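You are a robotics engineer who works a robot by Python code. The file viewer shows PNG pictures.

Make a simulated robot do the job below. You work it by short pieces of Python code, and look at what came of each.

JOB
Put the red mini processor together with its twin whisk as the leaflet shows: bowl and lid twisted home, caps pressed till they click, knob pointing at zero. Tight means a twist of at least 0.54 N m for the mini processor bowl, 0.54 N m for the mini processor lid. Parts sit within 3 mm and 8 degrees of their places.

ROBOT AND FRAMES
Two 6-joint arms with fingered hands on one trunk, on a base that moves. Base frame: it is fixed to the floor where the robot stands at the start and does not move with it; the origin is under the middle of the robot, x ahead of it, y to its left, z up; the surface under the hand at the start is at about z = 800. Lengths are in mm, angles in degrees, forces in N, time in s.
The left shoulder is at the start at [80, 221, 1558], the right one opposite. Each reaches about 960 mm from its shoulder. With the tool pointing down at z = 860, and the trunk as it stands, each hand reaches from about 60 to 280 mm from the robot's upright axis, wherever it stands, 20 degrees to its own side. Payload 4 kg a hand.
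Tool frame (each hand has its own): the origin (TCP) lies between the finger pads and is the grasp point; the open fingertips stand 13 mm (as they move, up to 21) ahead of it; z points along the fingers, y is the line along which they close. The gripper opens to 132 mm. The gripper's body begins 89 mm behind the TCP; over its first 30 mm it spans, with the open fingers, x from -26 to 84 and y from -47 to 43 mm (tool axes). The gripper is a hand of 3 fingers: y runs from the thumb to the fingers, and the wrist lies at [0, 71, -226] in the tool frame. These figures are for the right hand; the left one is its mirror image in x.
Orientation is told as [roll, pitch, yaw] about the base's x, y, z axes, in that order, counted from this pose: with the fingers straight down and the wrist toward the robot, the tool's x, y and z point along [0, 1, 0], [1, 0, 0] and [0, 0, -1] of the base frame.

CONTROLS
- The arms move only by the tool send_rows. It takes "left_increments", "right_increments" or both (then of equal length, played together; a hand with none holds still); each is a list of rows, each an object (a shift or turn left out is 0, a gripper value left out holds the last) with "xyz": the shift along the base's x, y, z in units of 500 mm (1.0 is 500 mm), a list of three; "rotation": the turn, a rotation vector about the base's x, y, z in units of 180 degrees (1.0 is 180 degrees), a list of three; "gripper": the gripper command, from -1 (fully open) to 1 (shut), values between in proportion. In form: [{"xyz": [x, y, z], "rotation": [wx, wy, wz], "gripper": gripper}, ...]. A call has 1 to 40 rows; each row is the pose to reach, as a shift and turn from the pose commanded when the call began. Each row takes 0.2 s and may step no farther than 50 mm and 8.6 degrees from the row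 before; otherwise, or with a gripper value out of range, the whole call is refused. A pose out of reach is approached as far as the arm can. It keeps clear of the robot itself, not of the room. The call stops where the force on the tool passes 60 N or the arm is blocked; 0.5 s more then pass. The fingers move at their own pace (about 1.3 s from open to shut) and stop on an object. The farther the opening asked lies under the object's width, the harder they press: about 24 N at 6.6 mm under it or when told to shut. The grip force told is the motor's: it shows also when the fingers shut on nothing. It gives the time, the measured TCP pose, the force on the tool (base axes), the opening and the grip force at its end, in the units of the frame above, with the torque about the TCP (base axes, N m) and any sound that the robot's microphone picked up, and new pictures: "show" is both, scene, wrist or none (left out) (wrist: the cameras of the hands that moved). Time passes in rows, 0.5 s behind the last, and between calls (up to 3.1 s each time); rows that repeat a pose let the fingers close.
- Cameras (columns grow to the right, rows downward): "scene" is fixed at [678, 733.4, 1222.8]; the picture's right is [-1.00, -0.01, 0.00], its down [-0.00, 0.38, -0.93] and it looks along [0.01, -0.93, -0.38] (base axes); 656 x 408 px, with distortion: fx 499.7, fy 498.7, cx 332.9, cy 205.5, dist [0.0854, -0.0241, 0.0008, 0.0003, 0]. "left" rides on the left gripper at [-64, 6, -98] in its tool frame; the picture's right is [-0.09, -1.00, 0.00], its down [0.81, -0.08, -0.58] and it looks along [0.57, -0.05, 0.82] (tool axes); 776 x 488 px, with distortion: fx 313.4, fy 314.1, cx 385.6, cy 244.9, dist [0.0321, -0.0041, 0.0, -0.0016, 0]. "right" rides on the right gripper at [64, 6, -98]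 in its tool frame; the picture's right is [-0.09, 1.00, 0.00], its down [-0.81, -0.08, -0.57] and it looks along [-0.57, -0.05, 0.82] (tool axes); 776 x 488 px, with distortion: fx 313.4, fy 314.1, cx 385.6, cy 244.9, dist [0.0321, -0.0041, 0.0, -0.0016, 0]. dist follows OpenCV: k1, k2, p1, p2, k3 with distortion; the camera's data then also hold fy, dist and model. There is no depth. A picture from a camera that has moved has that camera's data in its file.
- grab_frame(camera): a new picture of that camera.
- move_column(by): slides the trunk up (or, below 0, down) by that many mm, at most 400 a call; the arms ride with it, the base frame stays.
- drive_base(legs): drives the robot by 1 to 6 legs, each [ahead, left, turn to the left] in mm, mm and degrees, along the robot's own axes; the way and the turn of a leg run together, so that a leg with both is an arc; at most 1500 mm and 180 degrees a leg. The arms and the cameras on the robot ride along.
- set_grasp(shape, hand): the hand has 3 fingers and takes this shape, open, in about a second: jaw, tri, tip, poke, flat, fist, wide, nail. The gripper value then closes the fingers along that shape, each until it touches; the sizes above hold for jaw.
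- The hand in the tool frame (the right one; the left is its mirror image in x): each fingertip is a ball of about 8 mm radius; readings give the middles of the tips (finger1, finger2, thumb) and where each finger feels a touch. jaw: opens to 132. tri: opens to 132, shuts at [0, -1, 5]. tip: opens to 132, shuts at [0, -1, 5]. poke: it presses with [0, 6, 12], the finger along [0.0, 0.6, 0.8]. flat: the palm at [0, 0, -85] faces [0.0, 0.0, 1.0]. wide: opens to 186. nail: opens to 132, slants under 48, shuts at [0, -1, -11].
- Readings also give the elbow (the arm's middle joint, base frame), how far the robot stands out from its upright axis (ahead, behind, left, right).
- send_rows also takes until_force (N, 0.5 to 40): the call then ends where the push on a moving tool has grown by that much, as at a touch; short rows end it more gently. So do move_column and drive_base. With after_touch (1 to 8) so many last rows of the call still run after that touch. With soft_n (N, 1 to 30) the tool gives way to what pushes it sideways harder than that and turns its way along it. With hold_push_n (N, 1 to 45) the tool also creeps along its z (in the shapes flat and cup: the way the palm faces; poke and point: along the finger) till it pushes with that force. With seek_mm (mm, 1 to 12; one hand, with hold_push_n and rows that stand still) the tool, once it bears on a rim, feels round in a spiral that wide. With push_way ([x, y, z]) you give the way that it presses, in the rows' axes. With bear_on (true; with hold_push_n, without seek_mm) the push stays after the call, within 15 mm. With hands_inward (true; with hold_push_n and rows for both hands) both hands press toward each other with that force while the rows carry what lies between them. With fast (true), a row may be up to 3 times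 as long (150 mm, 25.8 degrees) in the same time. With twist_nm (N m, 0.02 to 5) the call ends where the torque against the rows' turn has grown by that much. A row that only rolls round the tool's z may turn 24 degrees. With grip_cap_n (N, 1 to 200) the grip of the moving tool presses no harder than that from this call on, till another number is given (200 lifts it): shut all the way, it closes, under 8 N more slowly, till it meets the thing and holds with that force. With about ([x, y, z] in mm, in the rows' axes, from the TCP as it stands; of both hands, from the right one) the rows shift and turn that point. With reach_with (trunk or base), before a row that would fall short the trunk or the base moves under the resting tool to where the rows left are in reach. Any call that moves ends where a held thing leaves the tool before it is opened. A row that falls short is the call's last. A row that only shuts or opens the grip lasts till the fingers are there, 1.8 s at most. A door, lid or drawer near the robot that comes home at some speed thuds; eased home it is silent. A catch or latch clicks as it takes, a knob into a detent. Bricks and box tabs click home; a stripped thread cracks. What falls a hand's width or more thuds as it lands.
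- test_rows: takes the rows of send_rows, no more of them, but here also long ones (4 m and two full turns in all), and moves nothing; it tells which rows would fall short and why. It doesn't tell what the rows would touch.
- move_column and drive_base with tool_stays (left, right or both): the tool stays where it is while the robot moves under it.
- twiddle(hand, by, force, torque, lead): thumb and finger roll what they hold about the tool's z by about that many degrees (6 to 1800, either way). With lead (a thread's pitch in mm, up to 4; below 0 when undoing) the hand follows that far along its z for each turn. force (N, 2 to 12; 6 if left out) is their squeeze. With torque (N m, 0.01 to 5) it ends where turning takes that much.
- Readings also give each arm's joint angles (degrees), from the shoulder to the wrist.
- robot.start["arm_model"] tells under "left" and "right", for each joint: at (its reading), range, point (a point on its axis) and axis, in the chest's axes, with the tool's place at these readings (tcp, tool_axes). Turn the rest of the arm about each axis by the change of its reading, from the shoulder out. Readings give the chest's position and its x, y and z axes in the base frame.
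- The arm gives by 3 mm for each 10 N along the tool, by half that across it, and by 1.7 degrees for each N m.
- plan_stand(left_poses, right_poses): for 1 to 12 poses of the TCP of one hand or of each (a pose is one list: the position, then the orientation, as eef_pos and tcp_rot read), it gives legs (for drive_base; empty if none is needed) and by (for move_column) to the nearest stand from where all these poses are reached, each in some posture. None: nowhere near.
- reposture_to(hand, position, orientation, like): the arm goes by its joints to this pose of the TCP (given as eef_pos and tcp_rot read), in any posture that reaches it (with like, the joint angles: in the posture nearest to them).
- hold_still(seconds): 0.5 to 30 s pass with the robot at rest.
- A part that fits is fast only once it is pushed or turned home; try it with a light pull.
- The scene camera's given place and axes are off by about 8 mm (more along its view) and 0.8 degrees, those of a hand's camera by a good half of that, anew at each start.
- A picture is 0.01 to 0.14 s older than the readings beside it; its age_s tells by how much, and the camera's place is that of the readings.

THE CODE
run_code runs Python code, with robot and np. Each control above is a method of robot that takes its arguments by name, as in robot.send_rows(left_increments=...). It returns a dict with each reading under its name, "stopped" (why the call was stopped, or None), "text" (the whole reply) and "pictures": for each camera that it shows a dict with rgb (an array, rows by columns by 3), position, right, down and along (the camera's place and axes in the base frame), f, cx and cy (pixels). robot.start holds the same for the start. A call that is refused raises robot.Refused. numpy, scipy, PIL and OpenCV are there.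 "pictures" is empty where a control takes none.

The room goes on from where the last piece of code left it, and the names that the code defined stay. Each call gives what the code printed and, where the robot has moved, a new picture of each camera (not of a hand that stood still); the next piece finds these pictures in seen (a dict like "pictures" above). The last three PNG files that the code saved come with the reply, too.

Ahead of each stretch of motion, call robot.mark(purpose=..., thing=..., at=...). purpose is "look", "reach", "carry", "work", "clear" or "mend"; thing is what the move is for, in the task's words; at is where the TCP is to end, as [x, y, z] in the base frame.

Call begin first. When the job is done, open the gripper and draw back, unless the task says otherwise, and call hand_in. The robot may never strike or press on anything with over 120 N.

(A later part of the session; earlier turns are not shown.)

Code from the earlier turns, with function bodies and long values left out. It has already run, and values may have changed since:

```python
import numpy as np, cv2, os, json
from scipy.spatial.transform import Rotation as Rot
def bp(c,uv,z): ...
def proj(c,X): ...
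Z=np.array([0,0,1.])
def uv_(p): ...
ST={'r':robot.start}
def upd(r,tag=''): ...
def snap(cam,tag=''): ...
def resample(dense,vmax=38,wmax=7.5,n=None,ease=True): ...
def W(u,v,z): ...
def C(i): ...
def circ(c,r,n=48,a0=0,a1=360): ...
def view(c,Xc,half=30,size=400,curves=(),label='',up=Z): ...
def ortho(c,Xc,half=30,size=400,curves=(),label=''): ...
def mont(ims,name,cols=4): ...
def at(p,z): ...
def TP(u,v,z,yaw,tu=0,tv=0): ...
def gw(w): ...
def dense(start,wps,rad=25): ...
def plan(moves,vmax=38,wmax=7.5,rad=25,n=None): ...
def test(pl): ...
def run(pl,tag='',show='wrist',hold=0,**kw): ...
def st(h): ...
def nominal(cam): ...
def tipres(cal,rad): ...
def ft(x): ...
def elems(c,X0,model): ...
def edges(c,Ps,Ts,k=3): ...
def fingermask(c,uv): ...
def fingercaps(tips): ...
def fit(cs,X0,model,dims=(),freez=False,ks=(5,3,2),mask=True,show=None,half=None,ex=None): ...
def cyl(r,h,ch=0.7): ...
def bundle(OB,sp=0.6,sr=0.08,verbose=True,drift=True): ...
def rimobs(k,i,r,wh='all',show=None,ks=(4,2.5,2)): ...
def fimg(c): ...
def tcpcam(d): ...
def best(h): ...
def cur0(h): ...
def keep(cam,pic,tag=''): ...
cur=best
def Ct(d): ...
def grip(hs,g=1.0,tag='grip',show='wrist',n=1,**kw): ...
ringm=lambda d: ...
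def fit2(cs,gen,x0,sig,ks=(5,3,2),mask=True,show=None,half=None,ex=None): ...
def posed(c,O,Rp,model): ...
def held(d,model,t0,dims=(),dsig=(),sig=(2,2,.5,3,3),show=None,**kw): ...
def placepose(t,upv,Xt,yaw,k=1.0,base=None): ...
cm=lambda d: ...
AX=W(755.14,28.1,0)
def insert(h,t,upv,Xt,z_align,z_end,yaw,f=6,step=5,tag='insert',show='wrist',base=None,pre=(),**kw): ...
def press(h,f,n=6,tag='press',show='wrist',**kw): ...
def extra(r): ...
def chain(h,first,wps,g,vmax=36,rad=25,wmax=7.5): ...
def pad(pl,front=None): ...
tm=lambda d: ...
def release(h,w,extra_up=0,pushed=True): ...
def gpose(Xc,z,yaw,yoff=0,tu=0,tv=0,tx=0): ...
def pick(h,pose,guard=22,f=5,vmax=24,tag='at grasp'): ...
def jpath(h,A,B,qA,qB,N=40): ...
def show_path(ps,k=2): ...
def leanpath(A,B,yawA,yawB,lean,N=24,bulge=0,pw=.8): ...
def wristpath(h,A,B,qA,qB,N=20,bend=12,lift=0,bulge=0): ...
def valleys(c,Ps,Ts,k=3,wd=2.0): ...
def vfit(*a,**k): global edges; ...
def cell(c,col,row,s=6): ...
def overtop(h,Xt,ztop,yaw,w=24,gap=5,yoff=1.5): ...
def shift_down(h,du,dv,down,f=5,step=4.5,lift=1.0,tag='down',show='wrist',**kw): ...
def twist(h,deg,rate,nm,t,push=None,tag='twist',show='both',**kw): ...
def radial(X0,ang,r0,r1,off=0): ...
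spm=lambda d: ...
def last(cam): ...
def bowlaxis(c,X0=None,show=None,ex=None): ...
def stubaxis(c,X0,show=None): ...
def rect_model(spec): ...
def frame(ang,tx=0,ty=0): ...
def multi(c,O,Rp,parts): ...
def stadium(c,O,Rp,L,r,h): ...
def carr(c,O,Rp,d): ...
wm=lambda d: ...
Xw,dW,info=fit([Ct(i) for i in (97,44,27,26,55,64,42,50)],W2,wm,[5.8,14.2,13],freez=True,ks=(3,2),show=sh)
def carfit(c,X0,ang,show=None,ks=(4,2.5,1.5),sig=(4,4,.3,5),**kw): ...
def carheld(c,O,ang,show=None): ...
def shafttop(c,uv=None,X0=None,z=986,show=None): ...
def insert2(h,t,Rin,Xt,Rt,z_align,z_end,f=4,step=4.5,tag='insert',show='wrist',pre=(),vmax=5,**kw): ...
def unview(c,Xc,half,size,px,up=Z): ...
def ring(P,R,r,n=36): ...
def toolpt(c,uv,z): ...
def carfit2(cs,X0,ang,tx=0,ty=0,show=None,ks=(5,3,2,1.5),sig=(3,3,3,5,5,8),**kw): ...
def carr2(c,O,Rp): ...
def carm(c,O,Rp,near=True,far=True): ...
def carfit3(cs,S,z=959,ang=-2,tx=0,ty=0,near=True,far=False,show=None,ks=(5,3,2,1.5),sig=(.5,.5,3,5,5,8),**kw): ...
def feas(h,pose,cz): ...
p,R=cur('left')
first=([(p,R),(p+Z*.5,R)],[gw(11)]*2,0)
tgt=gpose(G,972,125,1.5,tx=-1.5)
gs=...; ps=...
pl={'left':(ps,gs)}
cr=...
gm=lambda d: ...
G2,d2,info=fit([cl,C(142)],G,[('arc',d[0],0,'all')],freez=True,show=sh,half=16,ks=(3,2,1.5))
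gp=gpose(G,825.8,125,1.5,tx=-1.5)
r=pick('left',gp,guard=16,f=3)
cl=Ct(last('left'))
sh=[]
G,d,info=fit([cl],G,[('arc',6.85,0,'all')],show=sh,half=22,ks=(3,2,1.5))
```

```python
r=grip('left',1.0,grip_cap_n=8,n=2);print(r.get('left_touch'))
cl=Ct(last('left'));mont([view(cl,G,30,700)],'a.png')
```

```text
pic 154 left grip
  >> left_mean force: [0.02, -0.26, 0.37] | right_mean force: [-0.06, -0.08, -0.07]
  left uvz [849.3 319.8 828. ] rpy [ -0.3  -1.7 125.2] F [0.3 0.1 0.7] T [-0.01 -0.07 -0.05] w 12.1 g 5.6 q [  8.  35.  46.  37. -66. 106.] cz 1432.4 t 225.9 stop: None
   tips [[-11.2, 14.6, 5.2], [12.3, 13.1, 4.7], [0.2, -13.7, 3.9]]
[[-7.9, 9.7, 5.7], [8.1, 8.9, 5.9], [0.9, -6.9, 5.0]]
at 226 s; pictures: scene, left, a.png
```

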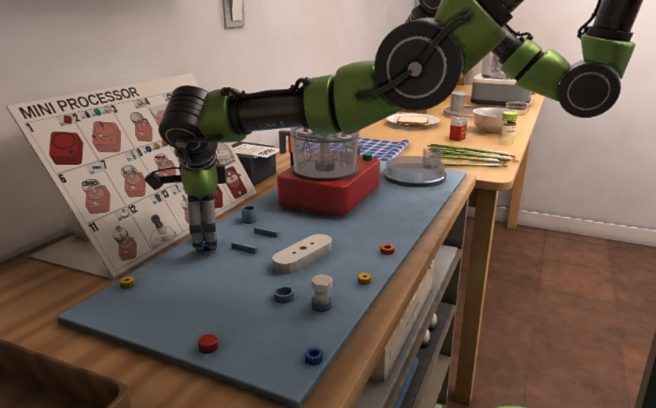

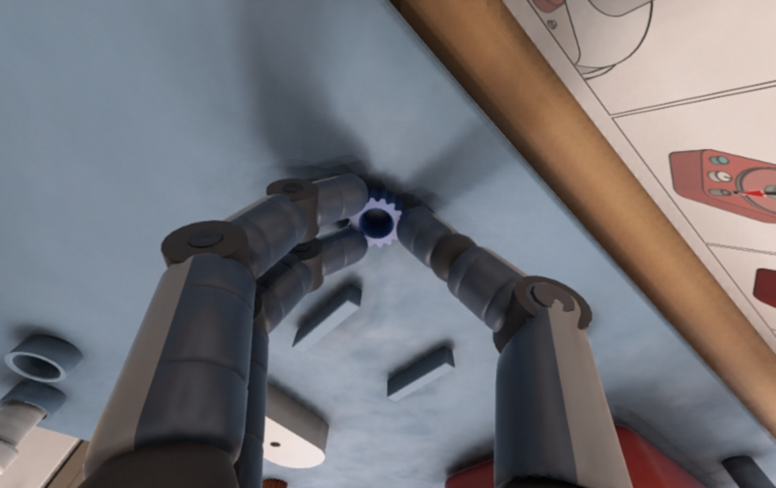

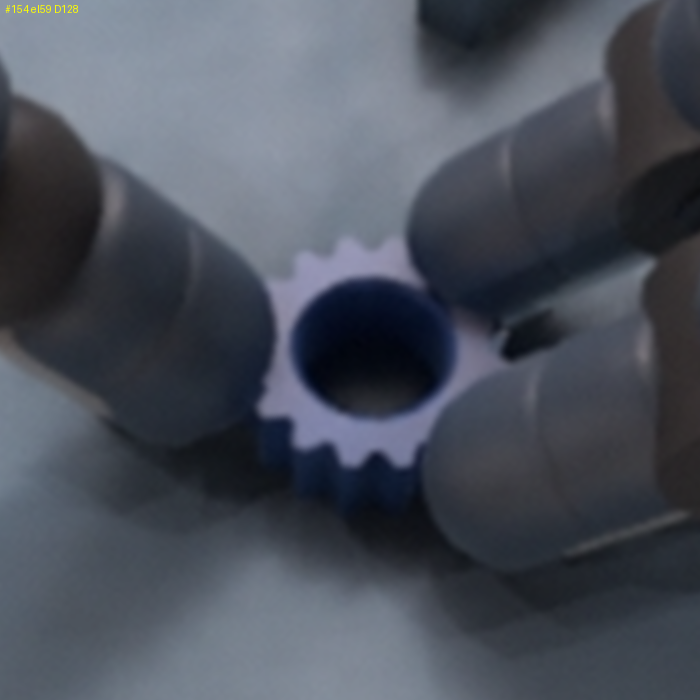

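```python
gt=np.array([0,3.0,5.4]);p,R=cur('left');gup=R.T@Z
stub_f=W(756.2,27.5,974)+44.05*frame(-2.4)[:,0]
hov=placepose(gt,gup,at(stub_f,974+24+9.7),98)
def carry(h,hov,via,tag,vmax=36,up=25,rad=22,g=None,show='both',drop=8):
    p,R=cur(h);wl=[(p+Z*up,R)]+list(via)+[hov]
    pl=plan({h:(wl,g)},vmax=vmax,rad=rad)
    print([tuple(uv_(a).round(0)) for a,b in pl[h][0]].__repr__().replace('np.float64',''))
    if test(pl):
        r=run(pl,tag,show=show);print(r[h+'_fingertips'],r.get(h+'_touch'));return r
robot.mark(purpose='carry',thing='blue gear',at=[float(a) for a in at(stub_f,977)])
r=carry('left',hov,[TP(832,230,960,116,),TP(812,125,1018,104),(hov[0]+W(2,25,5),hov[1])],'gear hover')
cl=Ct(last('left'));cr=C(snap('right')['id']);sh=[]
t,up,d=held(cl['id'],[('arc',6.85,0,'all'),('arc',6.6,-9.7,(140,220))],list(gt)+[1.6,0],show=sh,ks=(3,2,1.5),half=22)
x=carfit3(cl,W(756,27.5,0),960,-2.4,-1,0,far=True,show=sh,sig=(2,2,.3,3,1,1))
x2=carfit3(cr,W(756,27.5,0),961,-2.4,-2,0,far=True,show=sh,sig=(2,2,2,3,3,3))
sh.append(view(cl,stub_f,30,500));sh.append(view(C(last('scene')),stub_f+Z*15,50,500))
mont(sh,'a.png',3)
```

```text
[((849.0), (319.0), (845.0)), ((846.0), (302.0), (874.0)), ((842.0), (280.0), (900.0)), ((838.0), (259.0), (926.0)), ((833.0), (236.0), (951.0)), ((828.0), (209.0), (971.0)), ((822.0), (180.0), (988.0)), ((817.0), (151.0), (1004.0)), ((812.0), (119.0), (1016.0)), ((807.0), (86.0), (1018.0)), ((804.0), (54.0), (1017.0)), ((801.0), (33.0), (1015.0)), ((801.0), (23.0), (1013.0))]
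left 13 margin 21 err 0.1 qend [-20.  37.  73.  33. -90. 124.]
every row is in reach
  pic 155 scene gear hover
  pic 156 left gear hover
  left uvz [ 800.8   21.8 1014.3] rpy [ 0.2 -1.6 97.9] F [ 0.1  0.5 -0.4] T [0.   0.01 0.01] w 13.0 g 8.5 q [-20.  37.  74.  33. -90. 124.] cz 1433.5 t 229.2 stop: None
[[-11.2, 14.6, 5.2], [12.3, 13.1, 4.7], [-0.4, -14.2, 3.3]] [[-7.9, 10.1, 6.9], [8.0, 9.1, 5.5], [0.9, -7.6, 3.9]]
  pic 157 right 
held [-0.02  2.67  5.46  3.92  0.87] n=28 med=0.31 inl=0.71
carrier [756.33  28.77 959.95] [-2.3 -0.3  0.2] n=134 med=0.26 inl=0.75
carrier [754.83  28.03 960.74] [-2.3 -2.5 -0.1] n=191 med=0.28 inl=0.88
at 229 s; pictures: scene, left, a.png
```

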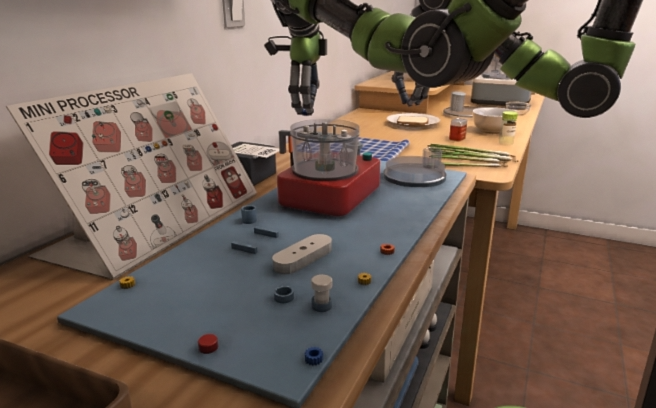

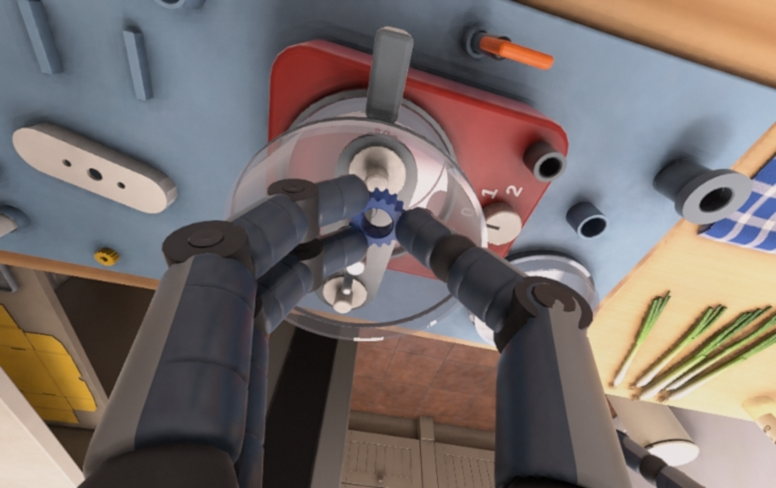

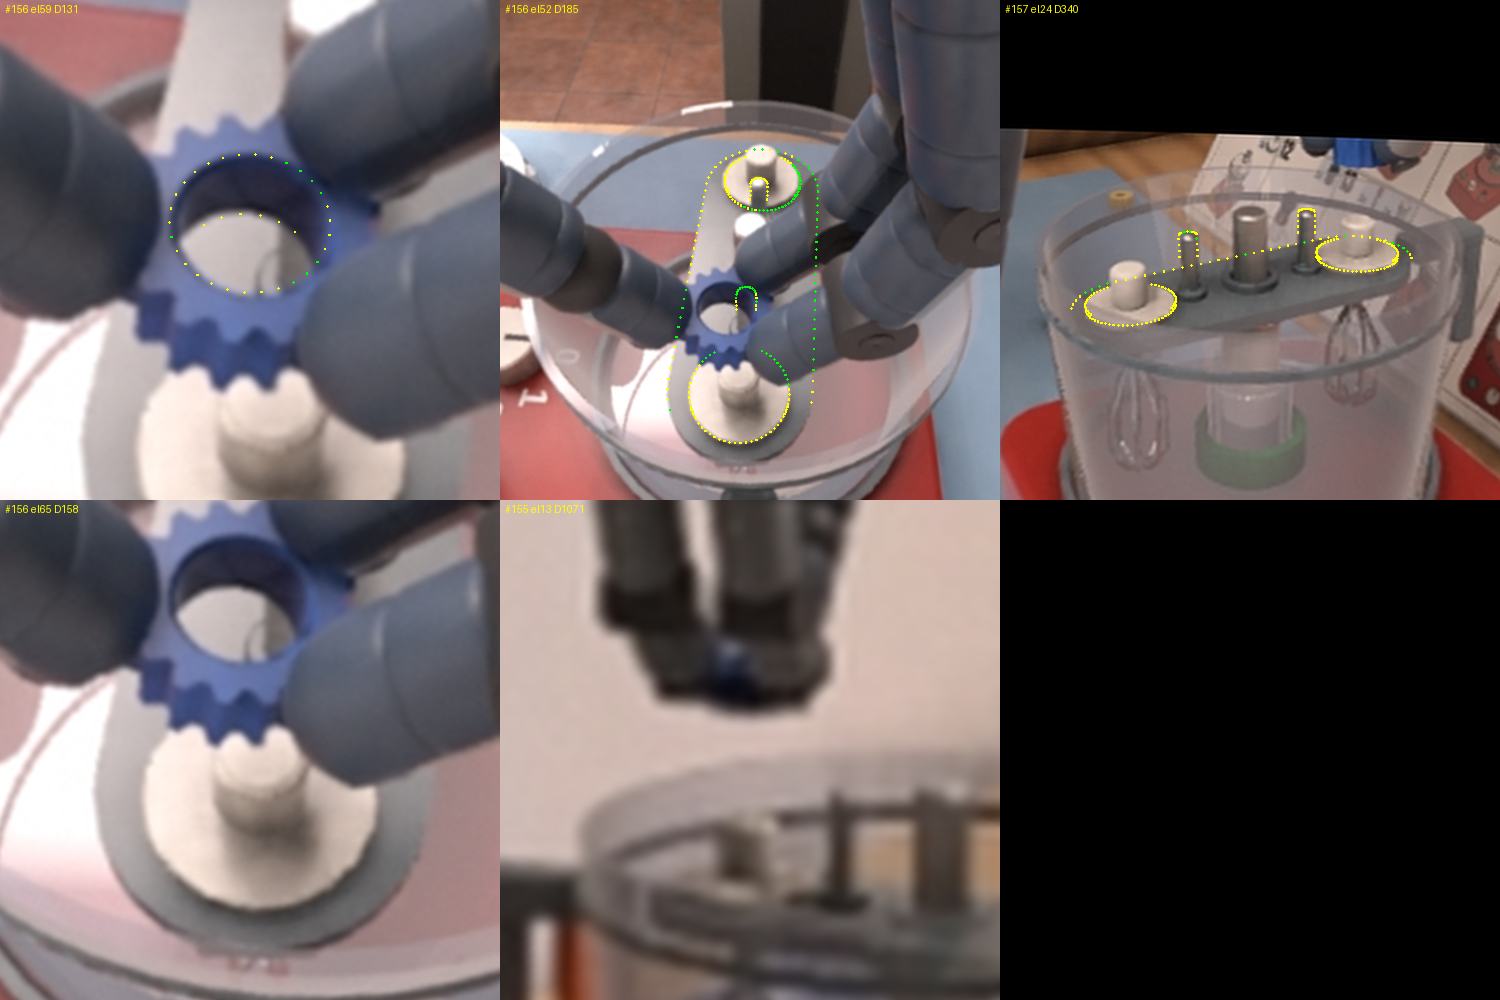

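```python
def gearm(c,O,Rp,ph,d,N=16):
    rm,am,rb,h,rb2=d
    o=Rp.T@(np.array(c['position'])-O);a0=np.arctan2(o[1],o[0])
    a=np.linspace(0,2*np.pi,N*6,endpoint=False)+np.radians(ph)+np.pi/N/6
    f=lambda a:rm+am*np.clip(1.25*np.cos(N*(a-np.radians(ph))),-1,1)
    xy=lambda a:np.c_[f(a)*np.cos(a),f(a)*np.sin(a),0*a]
    P=xy(a);T=xy(a+.02)-xy(a-.02);T/=np.linalg.norm(T,axis=1)[:,None]
    near=np.cos(np.linspace(0,2*np.pi,N*6,endpoint=False)+np.radians(gearm.ph0)-a0)>.6
    P=np.vstack([P,P[near]-Z*h]);T=np.vstack([T,T[near]])
    p2,t2=posed(c,O,Rp,[('arc',rb,0,'all'),('arc',rb2,-h,(125,235))])
    return np.vstack([O+P@Rp.T,p2]),np.vstack([T@Rp.T,t2])
def gearphase(c,O,Rp,N=16,r=10.9):
    a=np.linspace(0,2*np.pi,360,endpoint=False);uv=proj(c,O+np.c_[r*np.cos(a),r*np.sin(a),0*a]@Rp.T).astype(np.float32)
    im=c['rgb'].astype(np.float32);val=cv2.remap(im,uv[:,0][None],uv[:,1][None],cv2.INTER_LINEAR)[0]
    uv=proj(c,O+np.c_[8.5*np.cos(a),8.5*np.sin(a),0*a]@Rp.T).astype(np.float32);ref=np.median(cv2.remap(im,uv[:,0][None],uv[:,1][None],cv2.INTER_LINEAR)[0],axis=0)
    s=-np.minimum(np.linalg.norm(val-ref,axis=1),80);z_=(s-s.mean())@np.exp(1j*N*a);return np.degrees(np.angle(z_))/N,abs(z_)/360
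c=Ct(152);G0=bp(c,proj(c,G[None])[0],822.3)
ph,amp=gearphase(c,G0,np.eye(3));print(ph,amp);gearm.ph0=ph;sh=[]
xg,info=fit2([c],lambda c,x:gearm(c,at(x[:2],822.3),np.eye(3),x[2],x[3:]),np.r_[G0[:2],ph,10.7,.9,6.85,9.7,6.7],[1,1,3,1,1,1,1,1],ks=(1.5,1.2,1),show=sh,half=18);print(xg,info);DG=xg[3:]
def heldgear(i,t0,tilt=(0,0),D=None,N=16,show=None,sig=(1.5,1.5,.5,8,8,3),ks=(2,1.5,1.2,1),rph=10.9):
    c=Ct(i);F=np.diag([1,-1,-1.]);Rt=lambda x:Rot.from_rotvec(np.radians([x[3],x[4],0])).as_matrix()@F;D=DG if D is None else D
    x0=np.r_[t0,tilt,0];ph,amp=gearphase(c,c['hp']+c['hR']@x0[:3],c['hR']@Rt(x0),N,rph);x0[5]=ph;gearm.ph0=ph
    x,info=fit2([c],lambda c,x:gearm(c,c['hp']+c['hR']@x[:3],c['hR']@Rt(x),x[5],D,N),x0,sig,ks=ks,show=show,half=18);print('gear',x.round(2),info);return x[:3],Rt(x)[:,2]
heldgear(154,[0,3,5.6],(1.6,0),show=sh)
for tl in (4,8): t,up=heldgear(156,[0,2.7,5.5],(tl,1),show=sh)
mont(sh,'a.png',4)
```

```text
7.824113014866646 14.028517487901947
[905.73 -59.89   7.81  10.68   0.65   6.98  10.05   6.98] n=158 med=0.15 inl=0.99
gear [-0.06  2.97  5.68  3.16  1.67 -9.3 ] n=76 med=0.16 inl=0.96
gear [  0.01   3.01   5.77   7.54   1.28 -10.15] n=86 med=0.25 inl=0.97
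gear [  0.01   3.02   5.79   7.75   1.31 -10.08] n=86 med=0.25 inl=0.97
at 229 s; pictures: a.png
```

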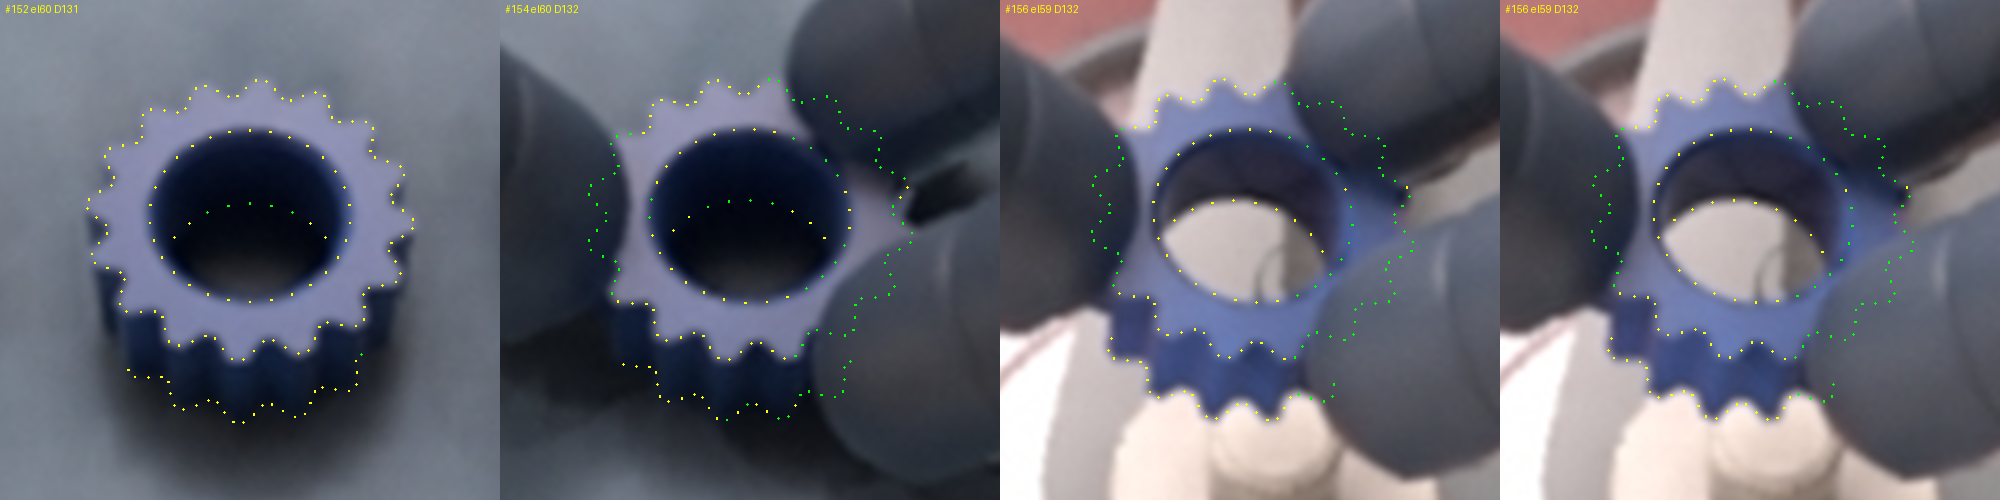

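```python
sh=[]
S,_,info=fit([cl],at(stub_f,974.3),wm(dW),show=sh,ks=(4,2.5,1.5));print('stub',uv_(S),info)
S2,_,info=fit([cr],at(stub_f,975),wm(dW),show=sh,ks=(4,2.5,1.5));print('stub (right cam)',uv_(S2),info)
tb=t-up*10
a=placepose(tb,up,at(S,978.5),98)
ps=resample(dense(cur('left'),[(a[0]+Z*8,a[1]),a],6),6,3,ease=False)
r=run({'left':(ps,[None]*len(ps))},'over stub',show='both',until_force=3)
cl=Ct(last('left'));cr=C(snap('right')['id']);t,up=heldgear(cl['id'],t,(7.7,1.3),show=sh);tb=t-up*10
Pg=cl['hp']+cl['hR']@tb;print('gear bottom',uv_(Pg),'axis',uv_(cl['hR']@up).round(3))
x=carfit3(cl,W(756,27.5,0),960,-2.4,-1,0,far=True,show=sh,sig=(2,2,.3,3,1,1));print('hole',uv_(x[:3]+44.05*frame(*x[3:])[:,0]))
sh+=[view(cr,S,25,500,[circ(S2,5.85)]),view(C(last('scene')),S,40,500)];mont(sh,'a.png',3)
```

```text
stub [800.35  26.97 974.3 ] n=49 med=0.20 inl=0.86
stub (right cam) [799.78  27.71 975.  ] n=77 med=0.30 inl=0.82
  pic 158 scene over stub
  pic 159 left over stub
  left uvz [800.8  22.5 992.3] rpy [-1.8 -7.7 98.1] F [-0.8  0.4 -0.4] T [0.01 0.   0.02] w 10.3 g 8.2 q [-22.  37.  71.  27. -89. 124.] cz 1433.5 t 231.2 stop: None
  pic 160 right 
gear [-0.27  2.25  5.91  1.27  1.18 12.  ] n=80 med=0.19 inl=0.96
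gear bottom [800.78  26.64 976.79] axis [ 0.01 -0.11  0.99]
carrier [756.71  27.5  959.86] [-2.  -1.3  0.2] n=125 med=0.50 inl=0.65
hole [800.73  25.94 959.72]
at 231 s; pictures: scene, left, a.png
```

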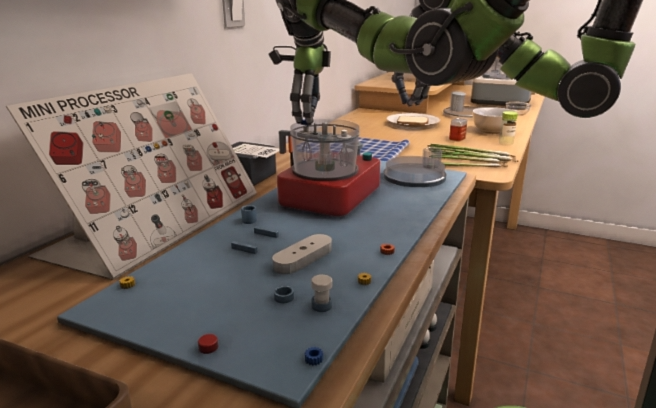

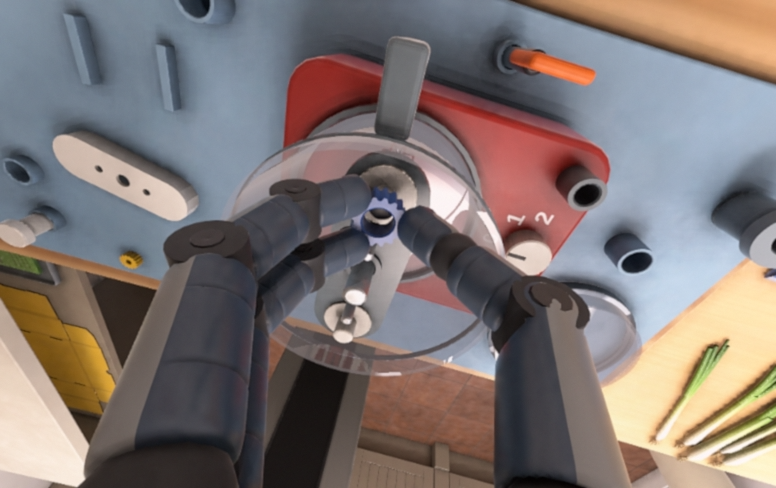

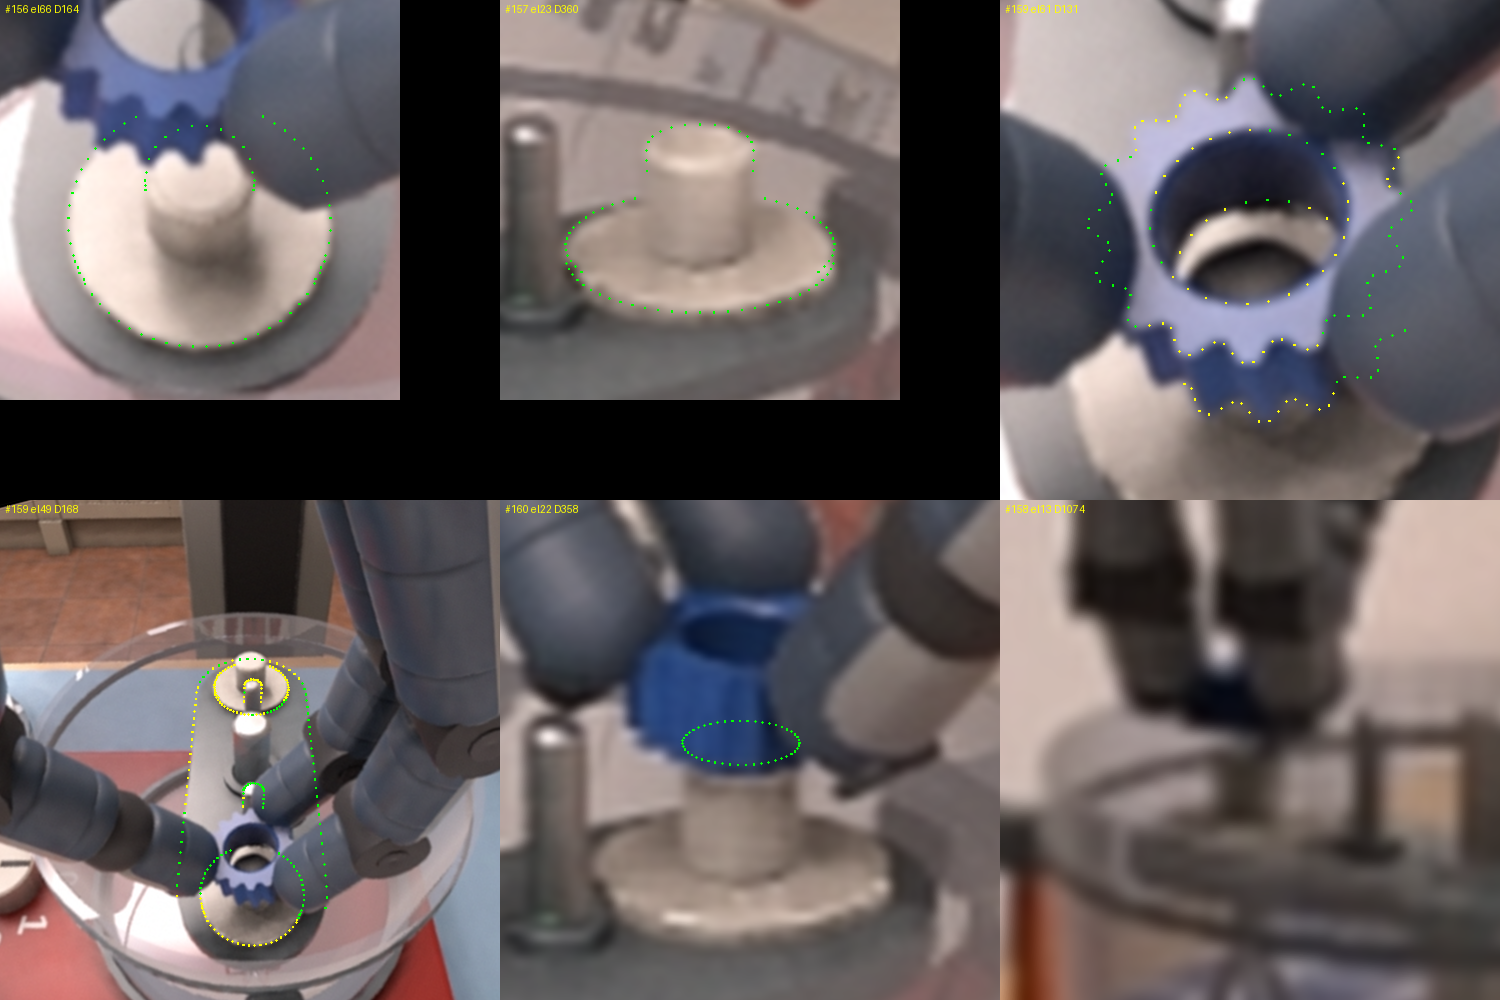

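```python
print(ST['r']['left_fingertips'],ST['r'].get('left_touch'))
p,R=cur('left');Pg=p+R@tb
tg=Pg+W(-.2,-.2,0)
a=placepose(tb,up,at(tg,975.8),98,k=1.0)
ps=resample(dense((p,R),[a],2),6,3,ease=False);ps+=[(a[0]-Z*d_,a[1]) for d_ in (3.5,7,10,12.7)]
r=run({'left':(ps,[None]*len(ps))},'gear on',show='both',until_force=2.5);print(r['left_fingertips'],r.get('left_touch'))
cl=Ct(last('left'));cr=C(snap('right')['id']);sh=[];t,up=heldgear(cl['id'],t,(2,1.3),show=sh);tb=t-up*10
Pg=cl['hp']+cl['hR']@tb;print('gear bottom',uv_(Pg),'axis',uv_(cl['hR']@up).round(3))
x2=carfit3(cr,W(756,27.5,0),961,-2.4,-2,0,far=True,show=sh,sig=(2,2,2,3,3,3))
sh+=[view(cr,S,25,500,[circ(S2,5.85)])];mont(sh,'a.png',3)
```

```text
[[-12.8, 14.3, 4.7], [11.8, 11.8, 4.9], [0.3, -13.5, 4.2]] [[-7.6, 9.1, 5.7], [7.7, 8.2, 5.8], [1.6, -7.8, 5.5]]
  pic 161 scene gear on
  pic 162 left gear on
  left uvz [801.   25.4 979.7] rpy [-0.9 -1.4 98. ] F [-0.3 -0.   0.2] T [-0.03 -0.03 -0.01] w 12.7 g 7.8 q [-20.  34.  72.  33. -86. 121.] cz 1433.5 t 233.3 stop: None
[[-12.3, 14.3, 4.5], [12.6, 13.2, 3.9], [0.3, -13.5, 4.2]] [[-7.3, 8.7, 5.8], [7.8, 8.1, 5.7], [0.4, -6.9, 5.4]]
  pic 163 right 
gear [  0.12   2.49   5.99   1.92   1.28 -10.52] n=80 med=0.24 inl=0.91
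gear bottom [800.6   27.94 963.73] axis [0.01 0.01 1.  ]
carrier [754.89  29.01 960.04] [-1.4 -2.2  0.4] n=174 med=0.33 inl=0.75
at 233 s; pictures: scene, left, a.png
```

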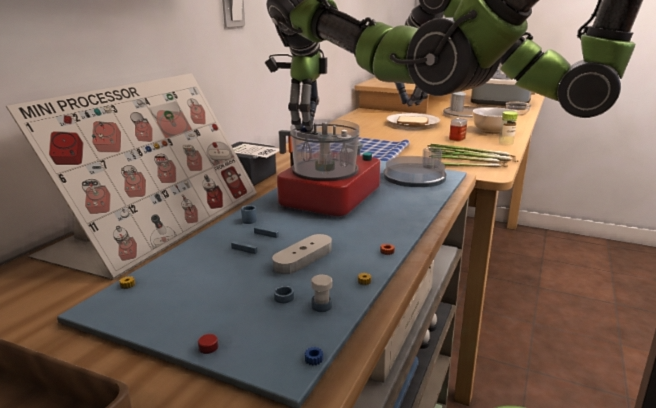

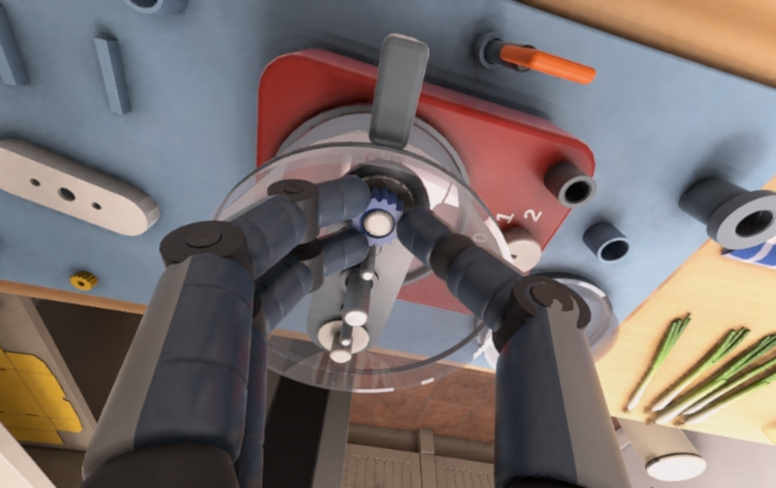

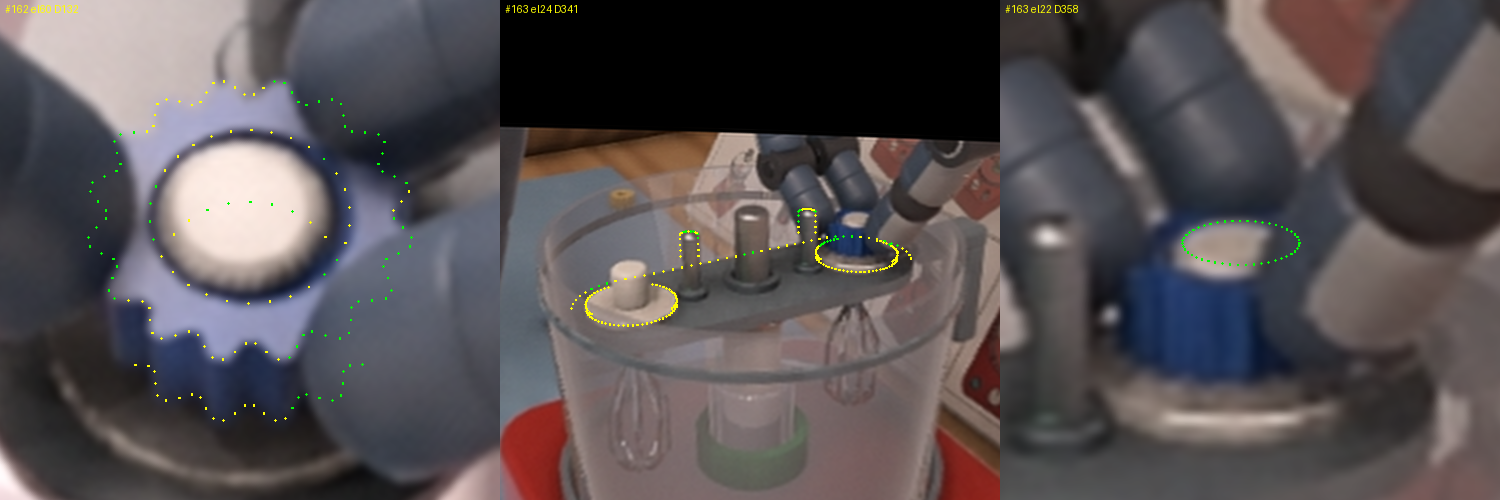

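```python
def leave(h,w,via,tgt,w2,tag,up=34,dn=0,vmax=38,k=2,show='both'):
    p,R=cur(h);first=([(p-Z*dn,R),(p-Z*dn,R)],[gw(w)]*2,0)
    ps,gs=chain(h,first,[(p+Z*up,R)]+list(via)+[tgt],lambda n:[gw(w)]*k+[gw(w2)]*(n-k),rad=20,vmax=vmax)
    pl={h:(ps,gs)};print([tuple(uv_(a).round(0)) for a,b in ps].__repr__().replace('np.float64','').replace('.0',''))
    if test(pl): return run(pl,tag,show=show)
def geartop(i,G0,show=None,D=None,N=16,z=822.3,rph=10.9):
    c=Ct(i);D=DG if D is None else D
    G1,_,info=fit([c],at(G0,z),[('arc',D[2],0,'all')],ks=(6,4,2),mask=True)
    ph,amp=gearphase(c,G1,np.eye(3),N,rph);gearm.ph0=ph
    x,info=fit2([c],lambda c,x:gearm(c,at(x[:2],z),np.eye(3),x[2],D,N),np.r_[G1[:2],ph],[1,1,3],ks=(1.5,1.2,1),show=show,half=18);G=at(x[:2],z)
    print('gear',uv_(G),info,'in tool',(c['hR'].T@(G-c['hp'])).round(1));return G
G=W(544.8,508.4,822.3)
robot.mark(purpose='reach',thing='blue gear',at=[float(a) for a in at(G,827)])
r=leave('left',21,[TP(765,110,1020,104),TP(600,400,925,124)],gpose(G,858,128,2.2,tx=-1),36,'hover blue1',dn=.8)
sh=[];G=geartop(last('left'),G,sh);cr=C(snap('right')['id']);x2=carfit3(cr,W(756,27.5,0),961,-2.4,-2,0,far=True,sig=(2,2,2,3,3,3));sh.append(view(cr,at(AX,965),70,500));mont(sh,'a.png')
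```

```text
[((801), (25), (979)), ((801), (25), (979)), ((801), (26), (998)), ((791), (49), (1015)), ((777), (81), (1018)), ((763), (113), (1018)), ((747), (142), (1010)), ((730), (171), (1000)), ((714), (200), (991)), ((697), (229), (981)), ((681), (258), (972)), ((665), (287), (962)), ((648), (316), (953)), ((632), (344), (943)), ((615), (373), (934)), ((599), (402), (923)), ((585), (429), (907)), ((572), (456), (890)), ((559), (481), (874)), ((550), (498), (863)), ((546), (507), (858))]
left 21 margin 12 err 0.2 qend [  45.    0.  101.   40. -103.   91.]
every row is in reach
  pic 164 scene hover blue1
  pic 165 left hover blue1
  left uvz [546.4 508.6 857.1] rpy [  0.1  -0.8 127.8] F [ 0.1  0.6 -0.4] T [0.04 0.02 0.  ] w 35.3 g 0.0 q [  46.   -0.  101.   40. -103.   91.] cz 1434.4 t 239.6 stop: None
gear [544.19 508.18 822.3 ] n=157 med=0.22 inl=0.90 in tool [ 1.9  0.5 34.8]
  pic 166 right 
carrier [754.96  28.81 961.36] [-1.4 -2.8 -0.2] n=189 med=0.33 inl=0.81
at 240 s; pictures: scene, left, a.png
```

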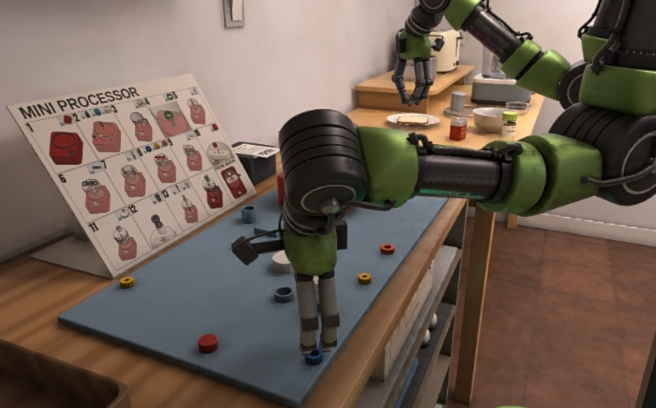

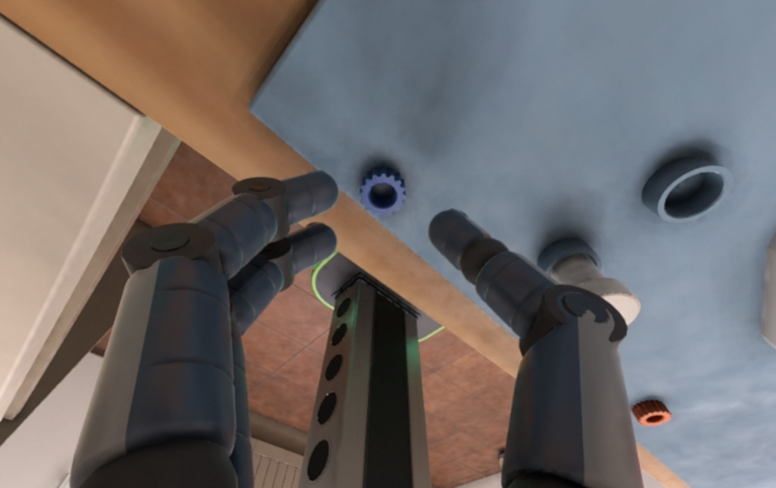

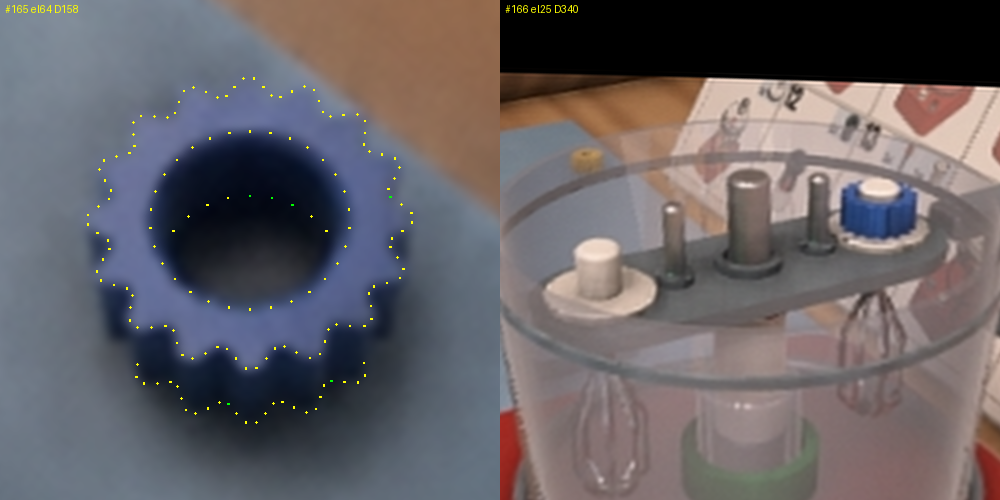

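```python
def gearpick(G,yaw,D=None,N=16,yoff=2.3,z=826.3,rph=10.9,cap=8):
    gp=gpose(G,z,yaw,yoff,tx=-1.2);r=pick('left',gp,guard=22,f=2.5);sh=[]
    G=geartop(last('left'),G,sh,D=D,N=N,rph=rph);c=Ct(last('left'));t=c['hR'].T@(G-c['hp'])
    if abs(t[0])<1.8 and abs(t[1]-yoff)<2.5 and cur('left')[0][2]<829.5:
        r=grip('left',1.0,grip_cap_n=cap,n=2);print(r.get('left_touch'))
        t,up=heldgear(last('left'),[0,3,5.7],(2,1),D=D,N=N,show=sh,rph=rph)
    else: print('NOT CLOSED');up=None
    mont(sh,'a.png');return t,up
t,up=gearpick(G,128)
```

```text
pic 167 left at grasp
  left uvz [545.2 504.6 828.1] rpy [  0.1  -1.3 127.8] F [ 0.3  0.1 -0.2] T [-0.03 -0.01  0.01] w 35.3 g 0.1 q [ 45.  -1.  97.  39. -99.  88.] cz 1434.4 t 241.5 stop: None
   touch None
gear [544.75 507.65 822.3 ] n=155 med=0.21 inl=0.92 in tool [-1.6  2.6  5.8]
  pic 168 left grip
  >> left_mean force: [-0.05, -0.15, 0.21] | right_mean force: [-0.1, -0.09, 0.06]
  left uvz [545.1 504.5 827.9] rpy [  0.1  -1.3 127.8] F [-0.5  0.3  0.1] T [ 0.01 -0.    0.  ] w 11.7 g 7.8 q [ 45.  -1.  97.  39. -99.  88.] cz 1434.4 t 243.2 stop: None
   tips [[-11.9, 13.6, 4.1], [12.2, 12.2, 5.1], [-0.1, -14.0, 5.1]]
[[-8.5, 10.8, 6.0], [4.8, 8.6, 4.9], [-0.6, -7.8, 4.8]]
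gear [-0.58  3.47  5.76  0.45  6.09 -7.95] n=47 med=0.29 inl=0.85
at 243 s; pictures: scene, left, a.png
```

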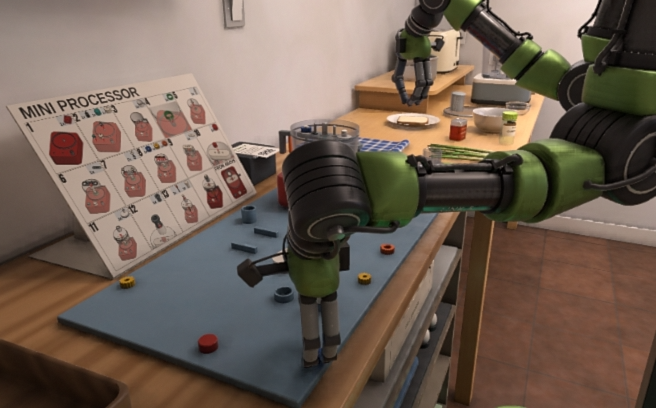

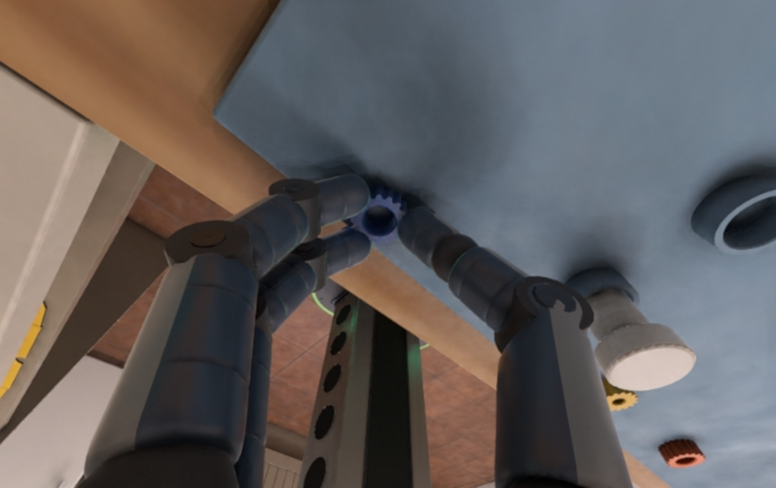

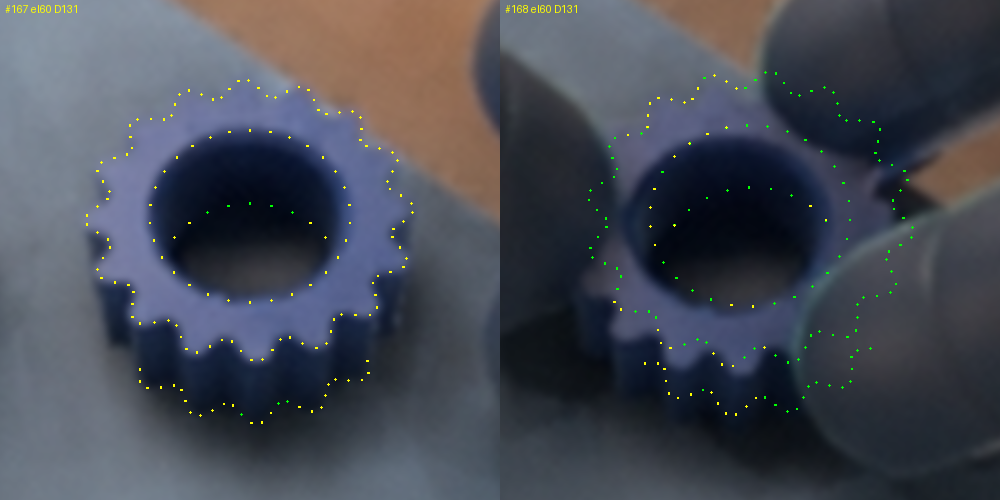

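```python
def heldgear2(i,t0=(0,2.7,5.7),D=None,N=16,show=None,rph=10.9):
    D=DG if D is None else D;best_=None;import io,contextlib
    c=Ct(i);F=np.diag([1,-1,-1.]);Rt=lambda x:Rot.from_rotvec(np.radians([x[3],x[4],0])).as_matrix()@F
    for dx in (-1,0,1):
      for dy in (-1.2,0,1.2):
        for tl in (1,7):
            x0=np.r_[np.array(t0)+[dx,dy,0],tl,1,0];ph,amp=gearphase(c,c['hp']+c['hR']@x0[:3],c['hR']@Rt(x0),N,rph);x0[5]=ph;gearm.ph0=ph
            gen=lambda c,x:gearm(c,c['hp']+c['hR']@x[:3],c['hR']@Rt(x),x[5],D,N)
            x,info=fit2([c],gen,x0,(1.5,1.5,.5,8,8,3),ks=(2,1.5,1.2,1))
            n,med,inl=[float(s.split('=')[1]) for s in info.split()];sc=n*inl*(1-med)
            if best_ is None or sc>best_[0]: best_=(sc,x,ph)
    x=best_[1];gearm.ph0=best_[2];x,info=fit2([c],gen,x,(1.5,1.5,.5,8,8,3),ks=(1,),show=show,half=18);print('gear',x.round(2),info);return x[:3],Rt(x)[:,2]
gt=np.array([-.5,2.5,5.7]);gup=Rot.from_rotvec(np.radians([2.5,0,0])).as_matrix()@np.array([0,0,-1.])
stub_n=W(756.3,28,974.3)-44.05*frame(-1.4)[:,0]
hov=placepose(gt,gup,at(stub_n,974.3+24+10),82)
robot.mark(purpose='carry',thing='blue gear',at=[float(a) for a in at(stub_n,977)])
r=carry('left',hov,[TP(585,420,925,122),TP(685,125,1018,92),(hov[0]+W(-6,25,5),hov[1])],'gear hover')
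cl=Ct(last('left'));cr=C(snap('right')['id']);sh=[]
t,up=heldgear2(cl['id'],show=sh)
S,_,info=fit([cl],stub_n,wm(dW),show=sh,ks=(4,2.5,1.5));print('stub',uv_(S),info)
S2,_,info=fit([cr],at(stub_n,975),wm(dW),show=sh,ks=(4,2.5,1.5));print('stub (right cam)',uv_(S2),info)
mont(sh,'a.png',3)
```

```text
[((546.0), (503.0), (845.0)), ((555.0), (483.0), (871.0)), ((567.0), (458.0), (892.0)), ((579.0), (434.0), (913.0)), ((590.0), (405.0), (929.0)), ((601.0), (374.0), (940.0)), ((611.0), (343.0), (949.0)), ((622.0), (311.0), (959.0)), ((633.0), (280.0), (969.0)), ((643.0), (248.0), (979.0)), ((654.0), (217.0), (989.0)), ((664.0), (186.0), (999.0)), ((675.0), (154.0), (1009.0)), ((686.0), (122.0), (1017.0)), ((695.0), (89.0), (1018.0)), ((704.0), (58.0), (1018.0)), ((709.0), (37.0), (1016.0)), ((711.0), (26.0), (1014.0))]
left 18 margin 8 err 0.2 qend [ -23.   27.   90.   37. -103.  118.]
every row is in reach
  pic 169 scene gear hover
  pic 170 left gear hover
  left uvz [ 710.8   23.9 1013.2] rpy [-0.3 -2.6 82.6] F [-0.3  0.2  0.5] T [-0.02  0.04  0.04] w 11.9 g 7.8 q [ -23.   26.   92.   37. -103.  119.] cz 1433.6 t 248.1 stop: None
[[-11.9, 13.6, 4.1], [12.4, 10.8, 4.9], [-0.1, -14.0, 5.1]] [[-7.8, 10.4, 6.4], [5.8, 9.1, 5.4], [-0.7, -8.4, 5.0]]
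  pic 171 right 
gear [-1.47  1.99  5.88  1.32  1.81  4.45] n=77 med=0.21 inl=0.91
stub [711.55  28.66 974.3 ] n=48 med=0.24 inl=0.83
stub (right cam) [712.22  28.64 975.  ] n=78 med=0.39 inl=0.81
at 248 s; pictures: scene, left, a.png
```

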